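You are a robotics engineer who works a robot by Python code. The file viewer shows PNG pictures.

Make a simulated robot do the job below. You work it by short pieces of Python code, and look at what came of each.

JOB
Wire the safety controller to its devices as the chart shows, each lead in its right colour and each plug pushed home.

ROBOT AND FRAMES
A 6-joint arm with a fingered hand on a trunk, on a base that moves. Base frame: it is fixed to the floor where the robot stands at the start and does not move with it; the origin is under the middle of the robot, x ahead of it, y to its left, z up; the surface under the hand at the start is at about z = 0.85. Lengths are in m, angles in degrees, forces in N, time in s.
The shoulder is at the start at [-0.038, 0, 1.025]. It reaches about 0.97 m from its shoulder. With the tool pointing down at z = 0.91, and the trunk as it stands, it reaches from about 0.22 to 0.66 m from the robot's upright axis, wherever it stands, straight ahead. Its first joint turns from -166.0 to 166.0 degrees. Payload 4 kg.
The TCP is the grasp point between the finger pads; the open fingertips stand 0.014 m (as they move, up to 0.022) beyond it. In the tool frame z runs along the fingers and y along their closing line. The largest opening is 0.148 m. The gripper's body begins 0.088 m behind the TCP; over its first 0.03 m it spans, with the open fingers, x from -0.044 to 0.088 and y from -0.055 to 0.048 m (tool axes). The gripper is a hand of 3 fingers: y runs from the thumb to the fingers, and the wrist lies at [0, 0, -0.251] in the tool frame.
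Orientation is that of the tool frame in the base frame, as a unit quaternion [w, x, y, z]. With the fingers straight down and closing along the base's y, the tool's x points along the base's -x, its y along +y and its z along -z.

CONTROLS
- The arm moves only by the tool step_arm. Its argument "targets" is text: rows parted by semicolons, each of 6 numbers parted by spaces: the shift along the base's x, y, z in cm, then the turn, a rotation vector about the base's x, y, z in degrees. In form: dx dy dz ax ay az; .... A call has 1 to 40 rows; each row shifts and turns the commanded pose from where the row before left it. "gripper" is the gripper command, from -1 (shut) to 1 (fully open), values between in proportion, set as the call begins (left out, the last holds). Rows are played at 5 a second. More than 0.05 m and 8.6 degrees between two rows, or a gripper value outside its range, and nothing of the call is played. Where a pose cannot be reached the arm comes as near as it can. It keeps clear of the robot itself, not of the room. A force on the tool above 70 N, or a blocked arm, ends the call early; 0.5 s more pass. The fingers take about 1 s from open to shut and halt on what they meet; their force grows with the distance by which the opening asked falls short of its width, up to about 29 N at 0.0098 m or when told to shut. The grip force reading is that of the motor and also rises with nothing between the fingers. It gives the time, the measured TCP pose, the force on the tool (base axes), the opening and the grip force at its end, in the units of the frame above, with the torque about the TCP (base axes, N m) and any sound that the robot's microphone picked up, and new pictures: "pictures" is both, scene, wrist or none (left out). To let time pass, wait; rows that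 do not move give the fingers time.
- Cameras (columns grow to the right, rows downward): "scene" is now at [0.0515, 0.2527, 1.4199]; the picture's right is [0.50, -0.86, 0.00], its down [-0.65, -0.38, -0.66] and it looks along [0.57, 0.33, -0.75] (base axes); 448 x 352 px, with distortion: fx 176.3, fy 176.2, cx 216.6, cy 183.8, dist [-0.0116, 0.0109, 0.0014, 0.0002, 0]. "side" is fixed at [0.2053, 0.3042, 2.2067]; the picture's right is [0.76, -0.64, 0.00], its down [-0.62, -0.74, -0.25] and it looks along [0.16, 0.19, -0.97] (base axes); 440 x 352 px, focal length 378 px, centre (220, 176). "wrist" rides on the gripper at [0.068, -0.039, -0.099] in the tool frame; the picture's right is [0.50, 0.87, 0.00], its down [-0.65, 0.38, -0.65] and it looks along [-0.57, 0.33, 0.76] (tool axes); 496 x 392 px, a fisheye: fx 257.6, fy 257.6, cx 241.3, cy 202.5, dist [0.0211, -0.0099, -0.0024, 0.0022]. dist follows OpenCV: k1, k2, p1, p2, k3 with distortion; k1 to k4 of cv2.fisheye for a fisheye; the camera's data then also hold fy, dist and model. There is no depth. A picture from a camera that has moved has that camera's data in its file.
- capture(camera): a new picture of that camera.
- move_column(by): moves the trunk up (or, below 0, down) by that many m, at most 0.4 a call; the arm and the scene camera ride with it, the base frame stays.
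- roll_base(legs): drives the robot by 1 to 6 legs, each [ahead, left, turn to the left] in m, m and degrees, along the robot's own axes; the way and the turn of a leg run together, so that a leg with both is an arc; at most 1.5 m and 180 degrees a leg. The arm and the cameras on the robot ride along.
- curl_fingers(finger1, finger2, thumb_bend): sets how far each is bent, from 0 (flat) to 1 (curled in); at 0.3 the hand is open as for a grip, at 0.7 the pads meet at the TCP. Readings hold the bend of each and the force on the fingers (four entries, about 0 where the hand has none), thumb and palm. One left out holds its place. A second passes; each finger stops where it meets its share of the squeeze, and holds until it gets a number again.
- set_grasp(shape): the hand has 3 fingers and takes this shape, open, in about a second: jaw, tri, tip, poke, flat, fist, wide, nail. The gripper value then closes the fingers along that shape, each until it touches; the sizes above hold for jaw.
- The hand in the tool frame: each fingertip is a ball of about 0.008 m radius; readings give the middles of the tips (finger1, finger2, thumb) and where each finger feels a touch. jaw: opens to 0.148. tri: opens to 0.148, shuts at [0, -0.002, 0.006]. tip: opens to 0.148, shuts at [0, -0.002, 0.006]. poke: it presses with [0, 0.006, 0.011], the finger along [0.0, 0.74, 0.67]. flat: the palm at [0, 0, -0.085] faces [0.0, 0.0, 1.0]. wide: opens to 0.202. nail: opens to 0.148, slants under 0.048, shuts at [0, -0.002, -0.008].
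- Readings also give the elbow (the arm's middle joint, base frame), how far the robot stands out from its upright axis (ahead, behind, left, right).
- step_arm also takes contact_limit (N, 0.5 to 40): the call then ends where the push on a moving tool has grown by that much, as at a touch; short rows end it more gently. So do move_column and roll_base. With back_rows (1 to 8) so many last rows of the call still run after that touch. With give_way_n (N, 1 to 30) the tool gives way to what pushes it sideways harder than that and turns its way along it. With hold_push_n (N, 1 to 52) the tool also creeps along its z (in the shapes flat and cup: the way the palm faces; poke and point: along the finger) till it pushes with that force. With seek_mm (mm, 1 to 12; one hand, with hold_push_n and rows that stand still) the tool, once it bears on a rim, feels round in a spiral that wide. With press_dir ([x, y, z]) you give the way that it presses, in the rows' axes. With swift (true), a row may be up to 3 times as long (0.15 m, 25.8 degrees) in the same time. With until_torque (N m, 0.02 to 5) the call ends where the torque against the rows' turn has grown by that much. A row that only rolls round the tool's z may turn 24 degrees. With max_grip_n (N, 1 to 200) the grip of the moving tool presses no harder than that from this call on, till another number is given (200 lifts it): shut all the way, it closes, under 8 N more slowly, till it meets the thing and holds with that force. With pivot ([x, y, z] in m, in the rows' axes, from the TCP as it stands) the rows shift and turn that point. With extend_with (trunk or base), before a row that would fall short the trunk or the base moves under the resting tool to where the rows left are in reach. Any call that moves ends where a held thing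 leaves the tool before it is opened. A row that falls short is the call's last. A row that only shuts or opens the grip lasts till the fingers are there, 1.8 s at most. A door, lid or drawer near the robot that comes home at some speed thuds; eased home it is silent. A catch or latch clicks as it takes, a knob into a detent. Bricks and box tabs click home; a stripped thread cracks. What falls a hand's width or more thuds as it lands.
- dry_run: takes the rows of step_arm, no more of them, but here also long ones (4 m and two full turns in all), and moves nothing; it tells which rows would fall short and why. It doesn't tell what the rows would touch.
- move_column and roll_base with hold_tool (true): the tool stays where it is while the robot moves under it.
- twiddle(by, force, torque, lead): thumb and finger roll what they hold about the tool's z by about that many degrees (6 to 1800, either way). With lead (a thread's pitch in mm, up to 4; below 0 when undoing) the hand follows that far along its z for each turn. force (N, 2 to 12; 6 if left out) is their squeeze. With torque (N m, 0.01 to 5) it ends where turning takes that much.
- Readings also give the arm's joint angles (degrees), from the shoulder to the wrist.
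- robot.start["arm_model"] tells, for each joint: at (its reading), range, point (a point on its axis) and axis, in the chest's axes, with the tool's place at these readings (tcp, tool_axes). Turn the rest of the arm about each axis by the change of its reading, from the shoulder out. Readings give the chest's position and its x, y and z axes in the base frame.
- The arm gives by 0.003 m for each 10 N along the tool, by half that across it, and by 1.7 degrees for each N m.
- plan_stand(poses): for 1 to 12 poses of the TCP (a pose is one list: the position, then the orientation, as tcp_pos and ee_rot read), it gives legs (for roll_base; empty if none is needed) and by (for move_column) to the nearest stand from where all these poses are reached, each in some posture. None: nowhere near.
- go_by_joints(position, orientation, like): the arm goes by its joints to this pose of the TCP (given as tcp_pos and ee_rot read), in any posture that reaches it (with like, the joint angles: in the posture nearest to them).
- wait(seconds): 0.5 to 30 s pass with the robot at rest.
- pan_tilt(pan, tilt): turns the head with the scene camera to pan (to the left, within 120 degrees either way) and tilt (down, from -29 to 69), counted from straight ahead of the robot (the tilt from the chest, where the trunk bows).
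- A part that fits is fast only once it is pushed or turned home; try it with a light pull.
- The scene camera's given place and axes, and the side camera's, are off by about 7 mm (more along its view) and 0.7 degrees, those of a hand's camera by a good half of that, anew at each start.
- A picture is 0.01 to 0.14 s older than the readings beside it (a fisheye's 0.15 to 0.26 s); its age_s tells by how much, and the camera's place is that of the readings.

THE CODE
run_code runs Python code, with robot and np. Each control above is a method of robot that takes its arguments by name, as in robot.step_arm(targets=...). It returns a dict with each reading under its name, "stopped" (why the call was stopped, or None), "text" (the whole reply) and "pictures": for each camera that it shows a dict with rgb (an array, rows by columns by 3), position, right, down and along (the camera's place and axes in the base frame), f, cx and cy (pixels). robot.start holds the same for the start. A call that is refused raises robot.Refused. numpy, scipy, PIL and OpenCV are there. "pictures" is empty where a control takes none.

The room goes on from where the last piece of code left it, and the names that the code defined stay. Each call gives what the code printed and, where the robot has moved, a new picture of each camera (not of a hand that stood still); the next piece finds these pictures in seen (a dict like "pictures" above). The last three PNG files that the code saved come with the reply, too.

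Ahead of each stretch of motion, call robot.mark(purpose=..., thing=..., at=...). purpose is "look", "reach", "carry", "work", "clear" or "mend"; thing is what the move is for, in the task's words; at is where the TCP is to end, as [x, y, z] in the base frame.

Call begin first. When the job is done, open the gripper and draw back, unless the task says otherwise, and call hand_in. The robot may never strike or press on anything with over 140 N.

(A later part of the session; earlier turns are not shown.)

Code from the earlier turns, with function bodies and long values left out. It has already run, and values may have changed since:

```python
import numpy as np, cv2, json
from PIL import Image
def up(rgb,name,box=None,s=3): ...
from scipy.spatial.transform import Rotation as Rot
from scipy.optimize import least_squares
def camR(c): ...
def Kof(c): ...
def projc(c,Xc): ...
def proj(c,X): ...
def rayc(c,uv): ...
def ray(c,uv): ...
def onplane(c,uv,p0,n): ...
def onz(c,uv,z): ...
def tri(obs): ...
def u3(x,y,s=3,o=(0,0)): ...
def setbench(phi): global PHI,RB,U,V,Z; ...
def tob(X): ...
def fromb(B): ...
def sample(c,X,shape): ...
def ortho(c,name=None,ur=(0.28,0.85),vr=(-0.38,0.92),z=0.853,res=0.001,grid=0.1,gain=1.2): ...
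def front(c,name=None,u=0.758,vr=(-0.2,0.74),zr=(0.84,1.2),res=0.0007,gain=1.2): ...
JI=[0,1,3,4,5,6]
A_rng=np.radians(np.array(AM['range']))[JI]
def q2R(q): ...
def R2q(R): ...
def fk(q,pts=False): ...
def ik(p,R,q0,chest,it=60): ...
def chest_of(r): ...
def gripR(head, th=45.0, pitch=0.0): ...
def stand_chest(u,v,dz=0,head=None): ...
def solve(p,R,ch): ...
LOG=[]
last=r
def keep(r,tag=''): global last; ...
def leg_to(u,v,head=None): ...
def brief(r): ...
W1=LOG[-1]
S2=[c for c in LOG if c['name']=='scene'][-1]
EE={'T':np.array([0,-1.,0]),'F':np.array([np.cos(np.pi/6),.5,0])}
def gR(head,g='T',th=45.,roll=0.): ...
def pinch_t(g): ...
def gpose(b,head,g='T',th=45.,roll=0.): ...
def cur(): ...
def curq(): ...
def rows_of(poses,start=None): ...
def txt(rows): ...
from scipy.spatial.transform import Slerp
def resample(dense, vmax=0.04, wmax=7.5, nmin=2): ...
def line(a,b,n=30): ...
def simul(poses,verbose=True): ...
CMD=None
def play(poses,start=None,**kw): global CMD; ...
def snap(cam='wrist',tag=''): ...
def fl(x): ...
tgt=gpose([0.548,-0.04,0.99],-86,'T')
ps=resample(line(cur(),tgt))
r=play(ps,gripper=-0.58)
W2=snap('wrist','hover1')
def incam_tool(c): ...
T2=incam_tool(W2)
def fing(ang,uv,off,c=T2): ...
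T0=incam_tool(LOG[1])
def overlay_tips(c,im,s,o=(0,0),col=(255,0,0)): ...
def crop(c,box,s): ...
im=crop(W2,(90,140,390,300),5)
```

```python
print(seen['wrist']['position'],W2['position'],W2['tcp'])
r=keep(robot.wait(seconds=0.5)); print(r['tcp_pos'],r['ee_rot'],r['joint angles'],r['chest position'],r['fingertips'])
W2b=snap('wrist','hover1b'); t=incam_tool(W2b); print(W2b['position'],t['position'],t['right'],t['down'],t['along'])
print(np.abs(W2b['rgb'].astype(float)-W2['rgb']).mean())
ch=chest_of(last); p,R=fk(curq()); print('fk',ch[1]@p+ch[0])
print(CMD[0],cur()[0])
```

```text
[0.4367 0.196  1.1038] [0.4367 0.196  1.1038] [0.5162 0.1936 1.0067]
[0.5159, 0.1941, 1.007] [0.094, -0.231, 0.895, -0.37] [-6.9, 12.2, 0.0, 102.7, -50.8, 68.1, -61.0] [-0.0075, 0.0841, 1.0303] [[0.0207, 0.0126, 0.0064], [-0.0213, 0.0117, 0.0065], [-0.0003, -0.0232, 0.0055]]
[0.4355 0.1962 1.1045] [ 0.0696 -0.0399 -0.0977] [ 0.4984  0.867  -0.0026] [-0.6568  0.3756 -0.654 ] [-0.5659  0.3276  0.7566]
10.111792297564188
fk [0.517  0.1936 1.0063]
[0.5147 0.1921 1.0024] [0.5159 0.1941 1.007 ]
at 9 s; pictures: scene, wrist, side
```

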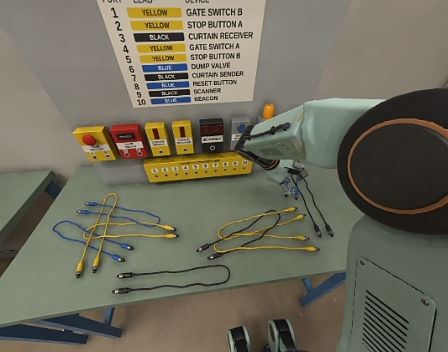

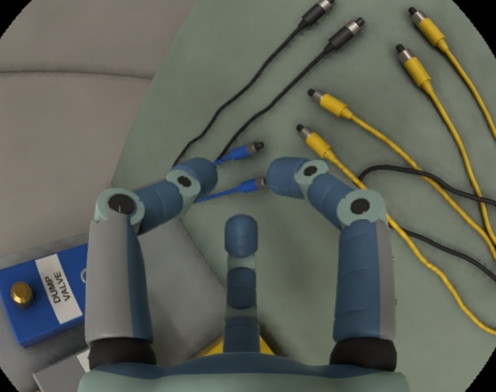

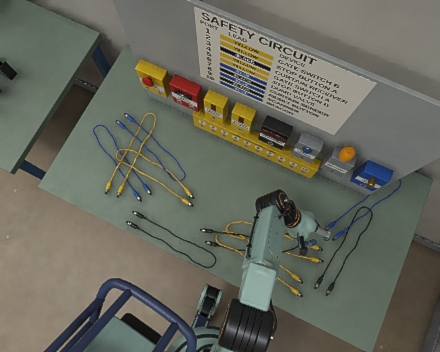

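```python
from scipy.ndimage import gaussian_filter
# plug model, x along the nose, origin at the front of the nut
PARTS=[(0,0.008,0.004,0.004),(-0.0095,0,0.0066,0.0066),(-0.032,-0.0095,0.0075,0.0075),(-0.043,-0.032,0.003,0.0046)]
def hit_parts(o,d,p,n,parts):
    oc=o-p; ox=oc@n; dx=d@n; op=oc-ox*n; dp=d-dx[:,None]*n
    best=np.full(len(d),np.inf); lab=np.zeros(len(d),int)
    for i,(x0,x1,r0,r1) in enumerate(parts):
        k=(r1-r0)/(x1-x0); ro=r0+k*(ox-x0)
        a=(dp*dp).sum(1)-(k*dx)**2; b=dp@op-ro*k*dx; c=op@op-ro*ro; disc=b*b-a*c
        with np.errstate(all='ignore'):
            t=(-b-np.sqrt(disc))/a; x=ox+t*dx; t=np.where((disc>0)&(x>=x0)&(x<=x1)&(t>0),t,np.inf)
            for xe,re in((x0,r0),(x1,r1)):
                te=(xe-ox)/dx; q=op+te[:,None]*dp; t=np.minimum(t,np.where(((q*q).sum(1)<re*re)&(te>0),te,np.inf))
        m=t<best; best[m]=t[m]; lab[m]=i+1
    return lab,best
def feats(rgb):
    x=rgb.astype(float); Sx=x.sum(-1)+40
    return np.stack([(x[...,0]-x[...,2])/Sx,2*(2*x[...,1]-x[...,0]-x[...,2])/Sx,0.10*np.log(Sx)],-1)
def finger_caps(c):
    out=[]
    for t,ang in zip(c['tips'],(30,150,-90)):
        e=np.array([np.cos(np.radians(ang)),np.sin(np.radians(ang)),0]); rt=t@e; z=np.array([0,0,1.])
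        dip=e*np.interp(rt,[.008,.023,.082],[.021,.032,.070])+z*np.interp(rt,[.008,.023,.082],[-.015,-.017,-.02]); pip=e*np.interp(rt,[.008,.023,.082],[.042,.047,.06])+z*np.interp(rt,[.008,.023,.082],[-.039,-.041,-.047]); b=e*.035+z*-.09
        tt=e*rt+z*t[2]; pts=[c['tcp']+c['R']@x for x in(tt,dip,pip,b)]; out+=[(pts[i],pts[i+1]) for i in range(3)]
    return out
def ray_seg(o,d,a,b):
    u=b-a; w=a-o; du=d@u; dw=d@w; s=np.clip((du*dw-u@w)/np.maximum(u@u-du*du,1e-12),0,1); X=w+s[:,None]*u; t=(X*d).sum(1)
    return np.linalg.norm(X-t[:,None]*d,axis=1),t
class PlugView:
    def __init__(s,c,p,n,margin=0.006,fr=0.0115,ss=3,xr=(-0.04,0.008)):
        s.c=c; s.ss=ss; o=np.array(c['position']); s.o=o
        uv=proj(c,[p+n*xr[1],p+n*xr[0]]); px=c['f']*(0.0075+margin)/np.linalg.norm(p-o)*1.3+3; H,Wd=c['rgb'].shape[:2]
        s.x0,s.y0=np.maximum(np.floor(uv.min(0)-px).astype(int),0); s.x1,s.y1=np.minimum(np.ceil(uv.max(0)+px).astype(int),[Wd,H])
        s.h,s.w=s.y1-s.y0,s.x1-s.x0
        gx,gy=np.meshgrid(s.x0+(np.arange(s.w*ss)+.5)/ss-.5,s.y0+(np.arange(s.h*ss)+.5)/ss-.5); s.d=ray(c,np.c_[gx.ravel(),gy.ravel()])
        gx,gy=np.meshgrid(np.arange(s.x0,s.x1),np.arange(s.y0,s.y1)); d=ray(c,np.c_[gx.ravel(),gy.ravel()])
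        m=ray_seg(o,d,p+n*(xr[1]-0.003),p+n*(xr[0]+0.007))[0]<0.0075+margin
        if c['name']=='wrist':
            for a,b in finger_caps(c): m&=ray_seg(o,d,a,b)[0]>fr
        im=c['rgb'][s.y0:s.y1,s.x0:s.x1]; m&=im.reshape(-1,3).astype(int).sum(1)>6
        s.m=m; s.F=feats(im).reshape(-1,3)[m]
    def cover(s,p,n,parts):
        lab,_=hit_parts(s.o,s.d,p,n,list(parts)+[(-0.056,parts[-1][0],0.0022,0.0022)]); lab=lab.reshape(s.h,s.ss,s.w,s.ss); A=[]
        for ks in((1,),(2,),(3,4,5)):
            A.append(gaussian_filter(np.isin(lab,ks).mean((1,3)),0.8).ravel()[s.m])
        A=np.array(A).T; return np.c_[A,1-A.sum(1)]
    def res(s,p,n,parts=None):
        A=s.cover(p,n,parts or PARTS); C=np.linalg.solve(A.T@A+1e-3*np.eye(4),A.T@s.F); s.C=C
        return (A@C-s.F).ravel()
def gn(f,x0,h,it=12,sc=0.04,prior=None):
    x=np.array(x0,float); h=np.array(h,float)
    def cost(r): return np.sqrt(1+(r/sc)**2).sum()
    for k in range(it):
        r=f(x); J=np.array([(f(x+np.eye(len(x))[i]*h[i])-f(x-np.eye(len(x))[i]*h[i]))/2 for i in range(len(x))]).T
        w=1/np.sqrt(1+(r/sc)**2); dx=-np.linalg.solve((J*w[:,None]).T@J+1e-7*np.eye(len(x)),(J*w[:,None]).T@r)
        m=np.abs(dx).max(); dx*=min(1,8/max(m,1e-9)); cs=[(cost(f(x+a*dx*h)),a) for a in(0.5,1,2)]; cb,a=min(cs)
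        if cb>=cost(r): break
        x=x+a*dx*h
        if np.abs(a*dx).max()<0.05: break
    return x,float(np.sqrt(np.mean(f(x)**2)))
def ndir(h,pitch=0.): a=np.radians(h); b=np.radians(pitch); return (U*np.cos(a)+V*np.sin(a))*np.cos(b)+Z*np.sin(b)
ZP=0.8575
def fit_table(c,u,v,h,z=None,rounds=2):
    z=ZP if z is None else z; x=np.array([u,v,h],float)   # u,v: middle of the coloured body
    for k in range(rounds):
        pv=PlugView(c,fromb([x[0],x[1],z])+ndir(x[2])*0.021,ndir(x[2]),margin=0.009 if k<rounds-1 else 0.005)
        st=0.5*np.linalg.norm(fromb([x[0],x[1],z])-c['position'])/c['f']
        x,e=gn(lambda x:pv.res(fromb([x[0],x[1],z])+ndir(x[2])*0.021,ndir(x[2])),x,[st,st,st/0.015*57])
    return x,e
def draw_plug(c,im,s,o,p,n,col=(255,0,0)):
    ss=s; H,Wd=im.shape[:2]; uv=proj(c,[p+n*.008,p-n*.043]); px=c['f']*.012/np.linalg.norm(p-c['position'])*1.3
    a=np.maximum(((uv.min(0)-px-o)*s).astype(int),0); b=np.minimum(((uv.max(0)+px-o)*s).astype(int),[Wd,H])
    if (b<=a).any(): return
    gx,gy=np.meshgrid(o[0]+(np.arange(a[0],b[0])+.5)/s-.5,o[1]+(np.arange(a[1],b[1])+.5)/s-.5)
    lab,_=hit_parts(np.array(c['position']),ray(c,np.c_[gx.ravel(),gy.ravel()]),p,n,PARTS); lab=lab.reshape(gx.shape)
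    e=np.zeros(lab.shape,bool); e[1:]|=lab[1:]!=lab[:-1]; e[:,1:]|=lab[:,1:]!=lab[:,:-1]
    im[a[1]:b[1],a[0]:b[0]][e]=col
FITS={}
init2={'yC1':(.547,-.077,-85),'yC2':(.509,-.094,-78),'yD1':(.428,-.057,-103),'yD2':(.388,-.072,-103),'kC1':(.451,-.133,172),'kC2':(.447,-.176,170),'bC2':(.624,-.138,151)}
for c in(W2b,):
    im=crop(c,(200,0,480,200),5)
    for k,x in init2.items():
        x,e=fit_table(c,*x,rounds=3); FITS[('W2b',k)]=x; print(k,x,e); draw_plug(c,im,5,(200,0),fromb([x[0],x[1],ZP])+ndir(x[2])*.021,ndir(x[2]))
    Image.fromarray(im).save('a.png')
W0=LOG[1]; im=crop(W0,(70,30,400,220),4)
init0={'yC1':(.552,-.073,-85),'yC2':(.511,-.089,-78),'yD1':(.426,-.051,-103),'yD2':(.384,-.067,-103),'kC1':(.449,-.131,172),'kC2':(.445,-.174,170),'bC2':(.63,-.137,151),'bC1':(.65,-.099,151),'kB1':(.444,.285,106),'kB2':(.408,.252,100)}
for k,x in init0.items():
    x,e=fit_table(W0,*x,rounds=3); FITS[('W0',k)]=x; print(k,x,e); draw_plug(W0,im,4,(70,30),fromb([x[0],x[1],ZP])+ndir(x[2])*.021,ndir(x[2]))
Image.fromarray(im).save('b.png')
```

```text
yC1 [  0.5448  -0.0669 -85.2685] 0.021165581808526842
yC2 [  0.5056  -0.0832 -77.6382] 0.020840801624620053
yD1 [   0.4254   -0.047  -104.7907] 0.02807102206218575
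yD2 [   0.3846   -0.0617 -103.6409] 0.03282037240296073
kC1 [  0.4482  -0.1237 171.9458] 0.01681641881848466
kC2 [  0.4429  -0.183  128.4233] 0.029083075029582045
bC2 [  0.629   -0.1343 151.2122] 0.04373512483772047
yC1 [  0.5473  -0.0698 -85.9562] 0.02046790709422324
yC2 [  0.5069  -0.0858 -77.5105] 0.021669269807147673
yD1 [   0.4249   -0.0484 -104.2013] 0.02069756398755953
yD2 [   0.3826   -0.0635 -103.0631] 0.01941427963507442
kC1 [  0.448   -0.128  172.1264] 0.013347068858155663
kC2 [  0.4439  -0.1703 170.8309] 0.01314541814125472
bC2 [  0.624   -0.135  151.1914] 0.019502755626947605
bC1 [  0.6429  -0.097  152.1179] 0.0170938408008368
kB1 [  0.4409   0.2855 107.1858] 0.018381893006493212
kB2 [ 0.4061  0.2516 99.5781] 0.05465992645852969
at 9 s; pictures: a.png, b.png
```

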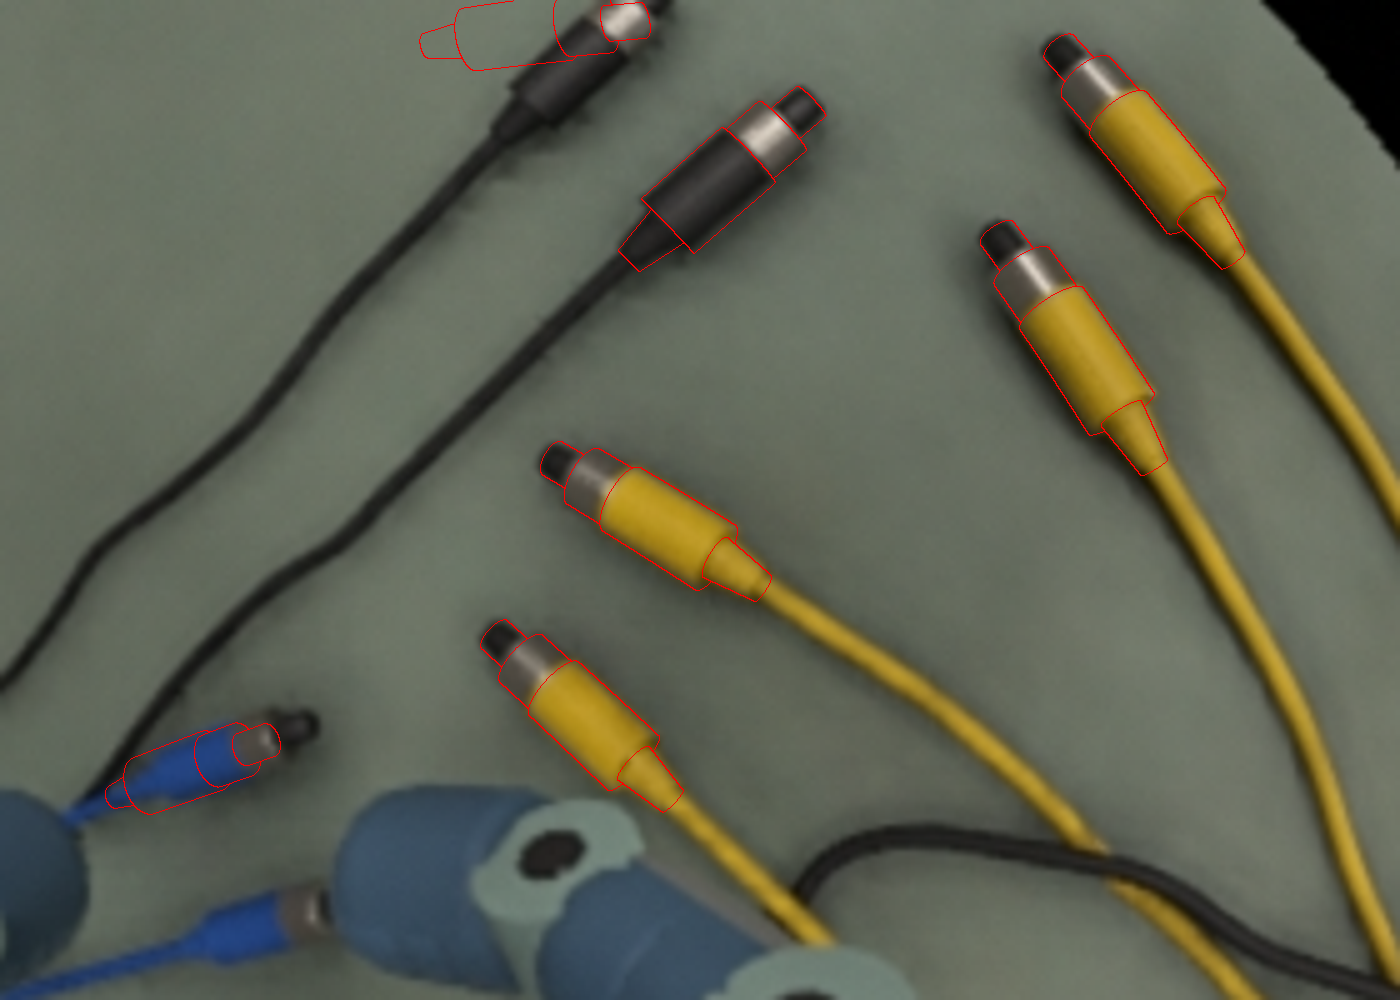

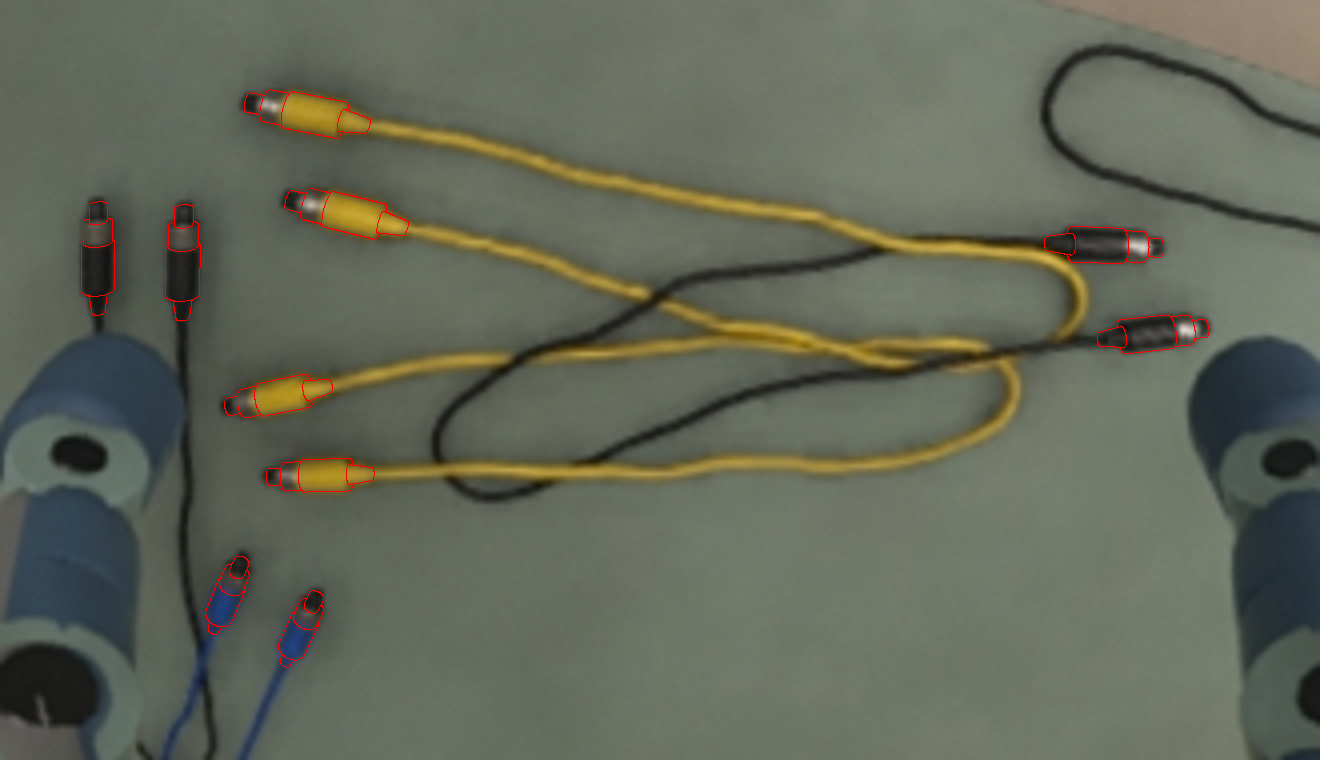

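```python
def still(poses,n=3): return list(poses)+[poses[-1]]*n
x=FITS[('W2b','yC1')]; b=np.array([x[0],x[1],ZP])-tob(ndir(x[2]))*0.004
tgt=gpose(b+[0,0,0.04],x[2],'T'); ps=still(resample(line(cur(),tgt),vmax=0.03)); simul(ps)
r=play(ps); W3=snap('wrist','hover2'); t=incam_tool(W3); print(t['position'],t['right'],t['down'],t['along'],r['fingertips'],r['ft_force'])
ch=chest_of(last); p,R=fk(curq()); print('fk',ch[1]@p+ch[0],r['tcp_pos'])
im=crop(W3,(120,0,496,300),4); overlay_tips(W3,im,4,(120,0))
for k in('yC1','yC2','yD1','kC1','bC2','bC1'):
    x0=FITS[('W2b',k)] if k in('yC1','yC2','yD1','kC1') else FITS[('W0',k)]
    x,e=fit_table(W3,*x0,rounds=2); FITS[('W3',k)]=x; print(k,x,e); draw_plug(W3,im,4,(120,0),fromb([x[0],x[1],ZP])+ndir(x[2])*.021,ndir(x[2]))
Image.fromarray(im).save('a.png')
```

```text
rows 8 endJ [ -4.  20. 110. -58.  57. -50.] margin [157.  97.  37. 106.  48. 112.] min|J6| 57 err 0.0000 wrist umax 0.536
t 10.2 stop None tcpB [ 0.5442 -0.0629  0.9062] F [ 0.3  1.1 -0.6] J [-3.8, 19.9, 110.0, -58.6, 56.9, -48.7]
  off [-0.3 -0.4 -3.7] mm [ 0.24 -0.29 -0.26] deg
[ 0.0694 -0.0397 -0.1002] [0.5002 0.866  0.0021] [-0.6546  0.3797 -0.6537] [-0.5669  0.3256  0.7568] [[0.0207, 0.0126, 0.0064], [-0.0213, 0.0117, 0.0065], [-0.0003, -0.0232, 0.0055]] [-0.2, 1.1, -0.6]
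fk [0.5205 0.1688 0.9065] [0.521, 0.1693, 0.9062]
yC1 [  0.5438  -0.066  -84.4299] 0.019726243600469442
yC2 [  0.5054  -0.082  -77.3216] 0.026103744540819287
yD1 [   0.4265   -0.0463 -103.672 ] 0.03492542170872922
kC1 [  0.4489  -0.1221 171.9264] 0.02139306914980591
numpy/_core/fromnumeric.py:3860: RuntimeWarning: Mean of empty slice.
  return _methods._mean(a, axis=axis, dtype=dtype,
numpy/_core/_methods.py:144: RuntimeWarning: invalid value encountered in scalar divide
  ret = ret.dtype.type(ret / rcount)
bC2 [  0.624   -0.135  151.1914] nan
bC1 [  0.6372  -0.0911 152.6007] 0.027220596654473534
at 10 s; pictures: scene, wrist, side, a.png
```

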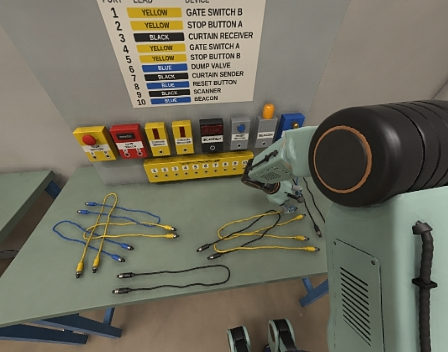

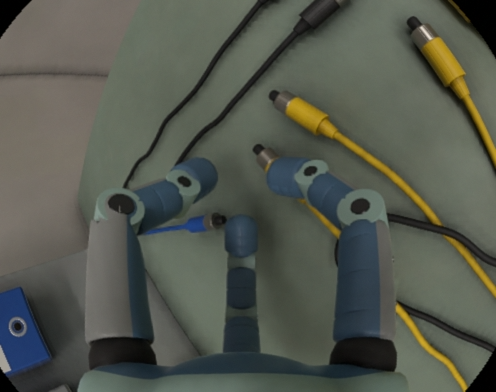

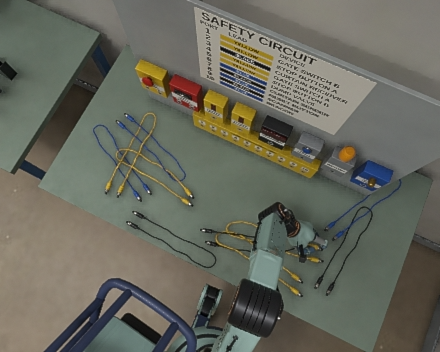

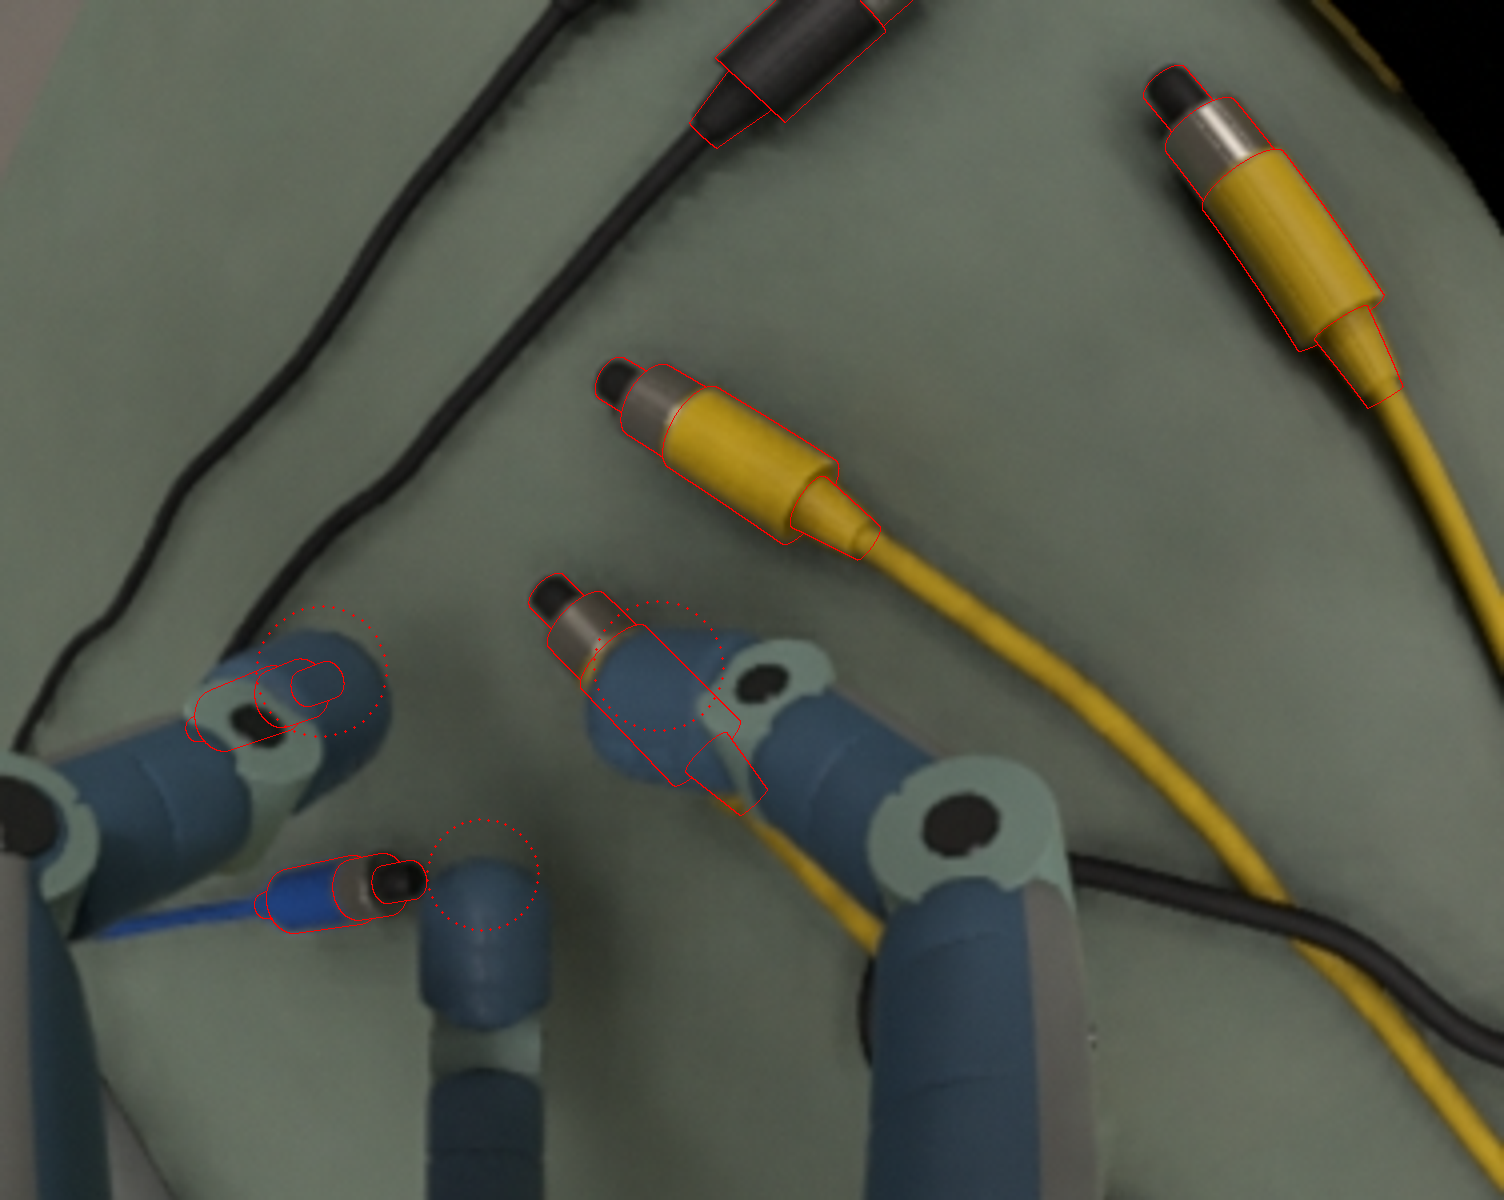

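```python
from scipy.ndimage import map_coordinates
MT=np.array([0.0695,-0.0398,-0.099]); t0=incam_tool(W0); 
MR=Rot.from_matrix([camR(incam_tool(c)) for c in(W0,W2b,W3)]).mean().as_matrix(); print(MR.T)
def tip_edge(c,i,cen,rad,angs):
    f=c['rgb'].astype(float); g=(f[...,2]-f[...,0])/(f.sum(-1)+40); out=[]
    for a in np.radians(angs):
        rr=np.linspace(rad-7,rad+7,57); pts=np.array(cen)+np.outer(rr,[np.cos(a),-np.sin(a)]); v=map_coordinates(g,[pts[:,1],pts[:,0]],order=1)
        hi,lo=v[:8].mean(),v[-8:].mean()
        if hi-lo<0.08: continue
        k=np.where(v>(hi+lo)/2)[0].max()
        if k<56: out.append(pts[k]+(pts[k+1]-pts[k])*(v[k]-(hi+lo)/2)/(v[k]-v[k+1]))
    return np.array(out)
EDG=[]
for c,i,cen,rad,angs in[(W2b,2,(199.5,176),18,range(-10,111,10)),(W2b,0,(284,176),18,range(90,200,10)),(W3,1,(241,230),16,range(20,161,10)),
                        (W0,2,(97,131),17,range(10,140,10)),(W0,0,(385,131),17,range(50,180,10)),(W1,1,(241,283),13,range(20,161,10))]:
    e=tip_edge(c,i,cen,rad,angs); EDG.append((c,i,e))
    x=least_squares(lambda x:np.linalg.norm(e-x[:2],axis=1)-x[2],[*cen,rad]); print(i,len(e),x.x,np.abs(x.fun).max())
def tip_res(dt,dr,rho,dl):
    out=[]; R=MR@Rot.from_rotvec(dr).as_matrix(); o=MT+MR@dt
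    for c,i,e in EDG:
        t=c['tips'][i]; er=np.r_[t[:2],0]/np.linalg.norm(t[:2]); ax=(er*.35-Z*.94) if np.linalg.norm(t[:2])<.05 else(-er*.42-Z*.91)
        X=t+ax*dl-o; d=rayc(c,e)@R.T; out.append((np.linalg.norm(np.cross(d,X),axis=1)-rho)/np.linalg.norm(X)*257)
    return np.concatenate(out)
x=least_squares(lambda x:np.r_[tip_res(x[:3],x[3:6],x[6],x[7]),x[3:6]/0.005],[0,0,0,0,0,0,.009,0.001],x_scale=1e-3); print(x.x,np.sqrt(np.mean(x.fun**2)))
Jm=x.jac; print(np.sqrt(np.diag(np.linalg.inv(Jm.T@Jm))))
a=crop(W2b,(160,140,330,260),7); b=crop(W0,(60,100,145,160),7); b2=crop(W0,(345,100,430,160),7)
for (c,i,e),im,o in zip(EDG,(a,a,a,b,b2),((160,140),)*3+((60,100),(345,100))):
    for p in e: cv2.circle(im,(int((p[0]-o[0]+.5)*7),int((p[1]-o[1]+.5)*7)),2,(255,0,0),-1)
Image.fromarray(np.vstack([a,np.hstack([b,b2])])).save('a.png')
```

```text
[[ 0.4997  0.8662  0.    ]
 [-0.6553  0.378  -0.654 ]
 [-0.5665  0.3268  0.7565]]
2 12 [198.516  175.5001  18.2353] 1.609326738837101
0 11 [286.1779 177.0617  20.4761] 0.5585085694755207
1 15 [240.5343 232.3939  18.1597] 0.6972533872375273
2 13 [ 96.3977 132.5048  19.2115] 0.4455053759511749
0 13 [385.8175 132.8805  18.4542] 0.14027370600319955
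1 15 [240.6402 281.3188  12.1692] 1.0229029642407408
[ 0.0004 -0.0018 -0.0052  0.0095 -0.0027 -0.0069  0.0097  0.0035] 1.0382187778216194
[0.0006 0.0005 0.0003 0.0028 0.004  0.002  0.0002 0.0004]
at 10 s; pictures: a.png
```

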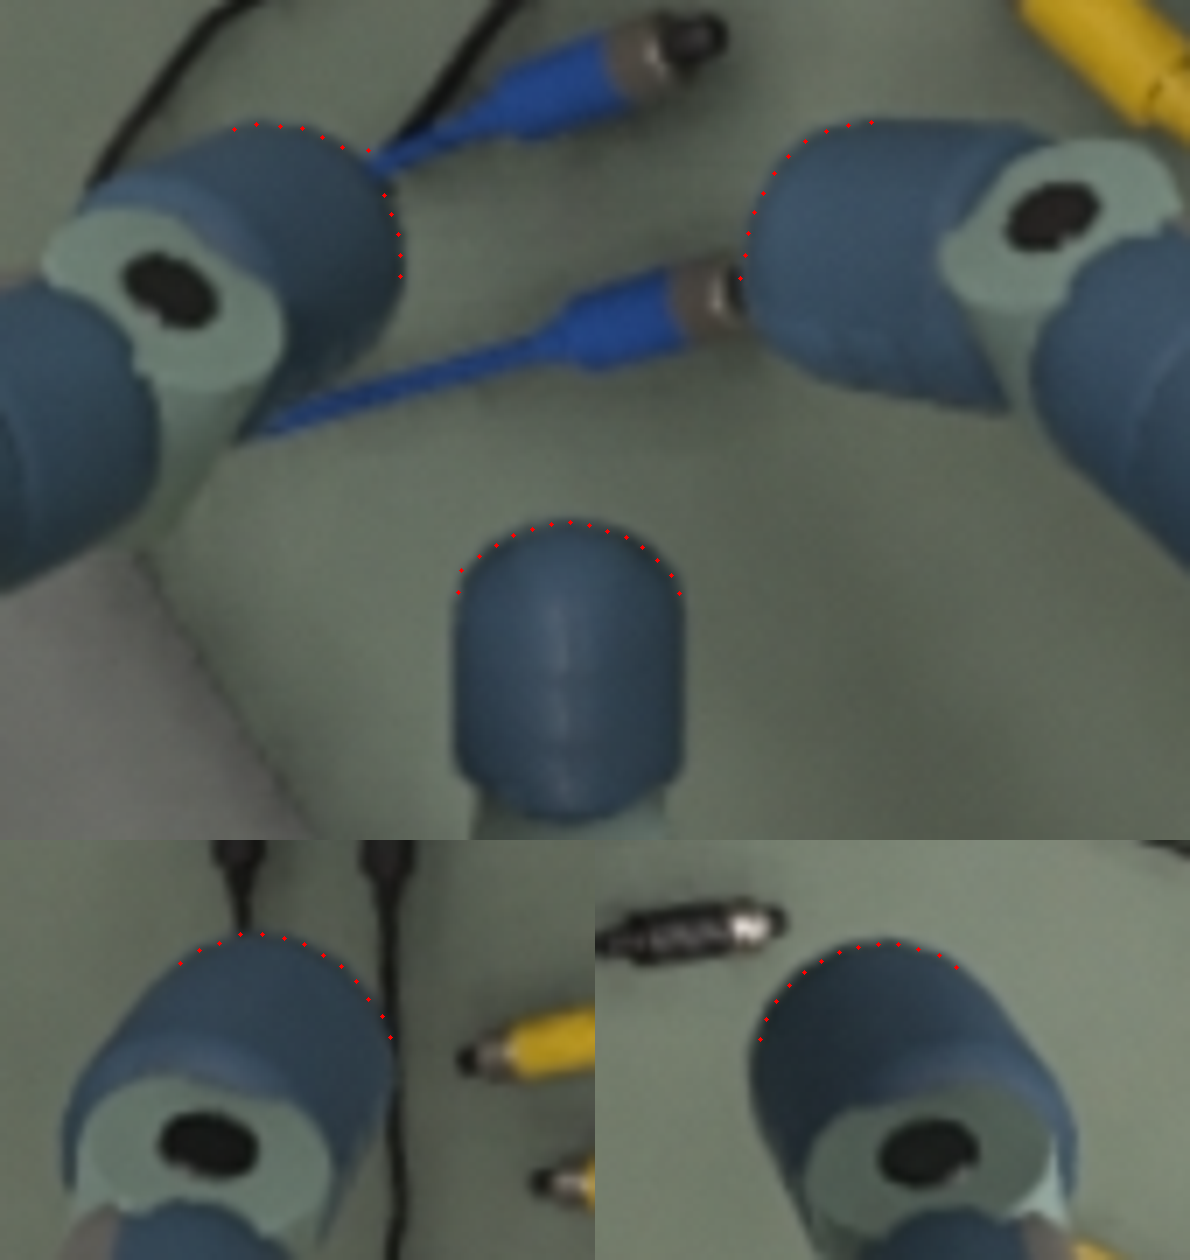

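```python
up(W3['rgb'],'a.png',(0,295,70,365),12)
Image.fromarray(np.hstack([front(W3,vr=(-.15,-.05),zr=(1.0,1.08),res=.0002),front(W2b,vr=(-.15,-.05),zr=(1.0,1.08),res=.0002),front(W0,vr=(0.05,.15),zr=(.88,.96),res=.0002)])).save('b.png')
```

```text
Traceback (most recent call last):
  File "code14", line 3, in <module>
    Image.fromarray(np.hstack([front(W3,vr=(-.15,-.05),zr=(1.0,1.08),res=.0002),front(W2b,vr=(-.15,-.05),zr=(1.0,1.08),res=.0002),front(W0,vr=(0.05,.15),zr=(.88,.96),res=.0002)])).save('b.png')
                    ~~~~~~~~~^^^^^^^^^^^^^^^^^^^^^^^^^^^^^^^^^^^^^^^^^^^^^^^^^^^^^^^^^^^^^^^^^^^^^^^^^^^^^^^^^^^^^^^^^^^^^^^^^^^^^^^^^^^^^^^^^^^^^^^^^^^^^^^^^^^^^^^^^^^^^^^^^^^^^
ValueError: all the input array dimensions except for the concatenation axis must match exactly, but along dimension 0, the array at index 0 has size 401 and the array at index 2 has size 400
at 10 s; pictures: a.png
```

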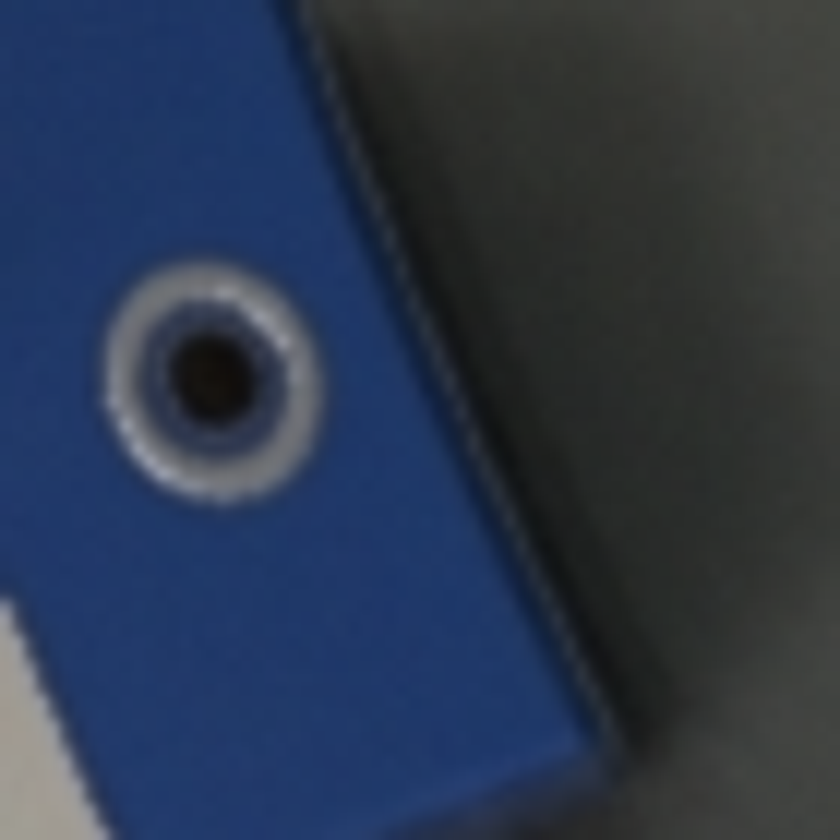

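```python
UF=0.758
SOCK={**{'p%d'%(i+1):np.array([UF,0.469-0.0435*i,0.915]) for i in range(10)},
 'stopA':np.array([UF,.663,1.04]),'stopB':np.array([UF,.616,1.04]),'gateA':np.array([UF,.547,1.04]),'gateB':np.array([UF,.5,1.04]),'send':np.array([UF,.421,1.04]),'recv':np.array([UF,.327,1.04]),
 'scan':np.array([UF,.215,1.04]),'reset':np.array([UF,.109,1.04]),'beacon':np.array([UF,.002,1.04]),'dump':np.array([UF,-.101,1.04])}
def patch(c,b,half,res):
    g=np.arange(-half,half+res/2,res); vv,zz=np.meshgrid(b[1]-g,b[2]-g); X=fromb(np.c_[np.full(vv.size,b[0]),vv.ravel(),zz.ravel()])
    return sample(c,X,vv.shape),X
def find_sock(c,b,search=0.012,res=0.0004,ring=False):
    half=search+0.012; im,X=patch(c,b,half,res); g=im.astype(np.float32).max(-1) 
    n=int(0.0104/res); yy,xx=np.mgrid[-n:n+1,-n:n+1]*res; rr=np.hypot(xx,yy)
    soft=lambda x:1/(1+np.exp(np.clip(x/0.0006,-30,30)))
    if ring: T=soft(np.abs(rr-0.0085)-0.0013); M=rr<0.0104; g=im.astype(np.float32).min(-1)
    else: T=1-soft(rr-0.004); M=rr<0.0068
    T=(T-T[M].mean())*M; T=(T/np.abs(T).sum()).astype(np.float32)
    sc=cv2.matchTemplate(g,T,cv2.TM_CCORR); j,i=np.unravel_index(sc[1:-1,1:-1].argmax(),(sc.shape[0]-2,sc.shape[1]-2)); j+=1;i+=1
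    dj=(sc[j-1,i]-sc[j+1,i])/(2*(sc[j-1,i]-2*sc[j,i]+sc[j+1,i])); di=(sc[j,i-1]-sc[j,i+1])/(2*(sc[j,i-1]-2*sc[j,i]+sc[j,i+1]))
    out=np.array([b[0],b[1]+half-(i+di+n)*res,b[2]+half-(j+dj+n)*res]); return out,float(sc[j,i])
def visible(c,X,fr=0.02):
    uv=proj(c,X)[0]; H,Wd=c['rgb'].shape[:2]
    if not(6<uv[0]<Wd-6 and 6<uv[1]<H-6): return False
    if c['name']=='wrist':
        if uv[1]>350 and 75<uv[0]<415: return False
        if np.hypot(uv[0]-241,uv[1]-202)>262: return False
        d=(X-c['position']); d=d[None]/np.linalg.norm(d)
        for a,b in finger_caps(c):
            if ray_seg(np.array(c['position']),d,a,b)[0][0]<fr: return False
    return True
def sock_obs(c,names=None,search=0.012,fr=0.015,show=None):
    out={}; tiles=[]
    for k in names or SOCK:
        if not visible(c,fromb(SOCK[k]),fr): continue
        b,s=find_sock(c,SOCK[k],search,ring=(k=='scan')); out[k]=(b,s,proj(c,fromb(b))[0])
        t=cv2.resize(patch(c,b,0.014,0.0004)[0],(100,100)); cv2.drawMarker(t,(50,50),(255,0,0),0,8,1); cv2.putText(t,k+' %d'%s,(1,10),0,.38,(255,255,255),1); tiles.append(t)
    if show is not None: show.append(np.hstack(tiles+[np.zeros((100,100,3),np.uint8)]*(15-len(tiles)))[:,:1500])
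    return out
sh=[]; OBS=[]
for c in(W0,W1,W2b,W3):
    o=sock_obs(c,show=sh); c['so']=o
    print({k:v[0][1:].round(4).tolist() for k,v in o.items()})
Image.fromarray(np.vstack(sh)).save('a.png')
im=crop(W1,(0,0,400,280),3)
for k,x in {'yC1':(.547,-.07,-85),'yC2':(.507,-.086,-78),'kB1':(.44,.292,107),'kB2':(.403,.258,100),'yB1':(.535,.42,-115),'yB2':(.50,.412,-97),'bB1':(.48,.565,-118),'bB2':(.445,.585,-120),'kA1':(.385,.538,89),'bA1':(.703,.752,80),'bA2':(.662,.768,78)}.items():
    x,e=fit_table(W1,*x,rounds=3); FITS[('W1',k)]=x; print(k,x,e); draw_plug(W1,im,3,(0,0),fromb([x[0],x[1],ZP])+ndir(x[2])*.021,ndir(x[2]))
Image.fromarray(im).save('b.png')
```

```text
{'p4': [0.3306, 0.9214], 'p5': [0.2875, 0.9209], 'p6': [0.2448, 0.9206], 'p7': [0.2022, 0.9203], 'p8': [0.1587, 0.9198], 'p9': [0.1159, 0.9195], 'p10': [0.0723, 0.9191], 'stopA': [0.6522, 1.0436], 'scan': [0.2135, 1.0423], 'beacon': [0.0016, 1.0407]}
{'p1': [0.4689, 0.9232], 'p2': [0.4261, 0.9224], 'p3': [0.3833, 0.9218], 'p4': [0.3402, 0.9215], 'p5': [0.2968, 0.9211], 'stopA': [0.6642, 1.0452], 'stopB': [0.6177, 1.0449], 'send': [0.4226, 1.0433], 'reset': [0.1118, 1.0408]}
{}
{'dump': [-0.0998, 1.0349]}
yC1 [  0.5452  -0.0629 -85.6483] 0.02162787202017379
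yC2 [  0.5048  -0.0778 -78.2242] 0.023681632858439175
kB1 [  0.438    0.2936 108.7159] 0.01532834754209593
kB2 [  0.404    0.2589 100.0392] 0.05394861751735923
yB1 [   0.5332    0.4198 -115.3061] 0.021815351415827477
yB2 [  0.4991   0.4127 -98.5853] 0.0181160389340108
bB1 [   0.4825    0.5639 -117.7443] 0.018554737575733747
bB2 [   0.4456    0.5838 -119.6964] 0.019867432866525987
kA1 [ 0.3844  0.5358 88.4685] 0.01619786229981805
bA1 [ 0.6982  0.7474 76.8578] 0.014919924022793607
bA2 [ 0.6588  0.7628 76.3463] 0.013643506471265231
at 10 s; pictures: a.png, b.png
```

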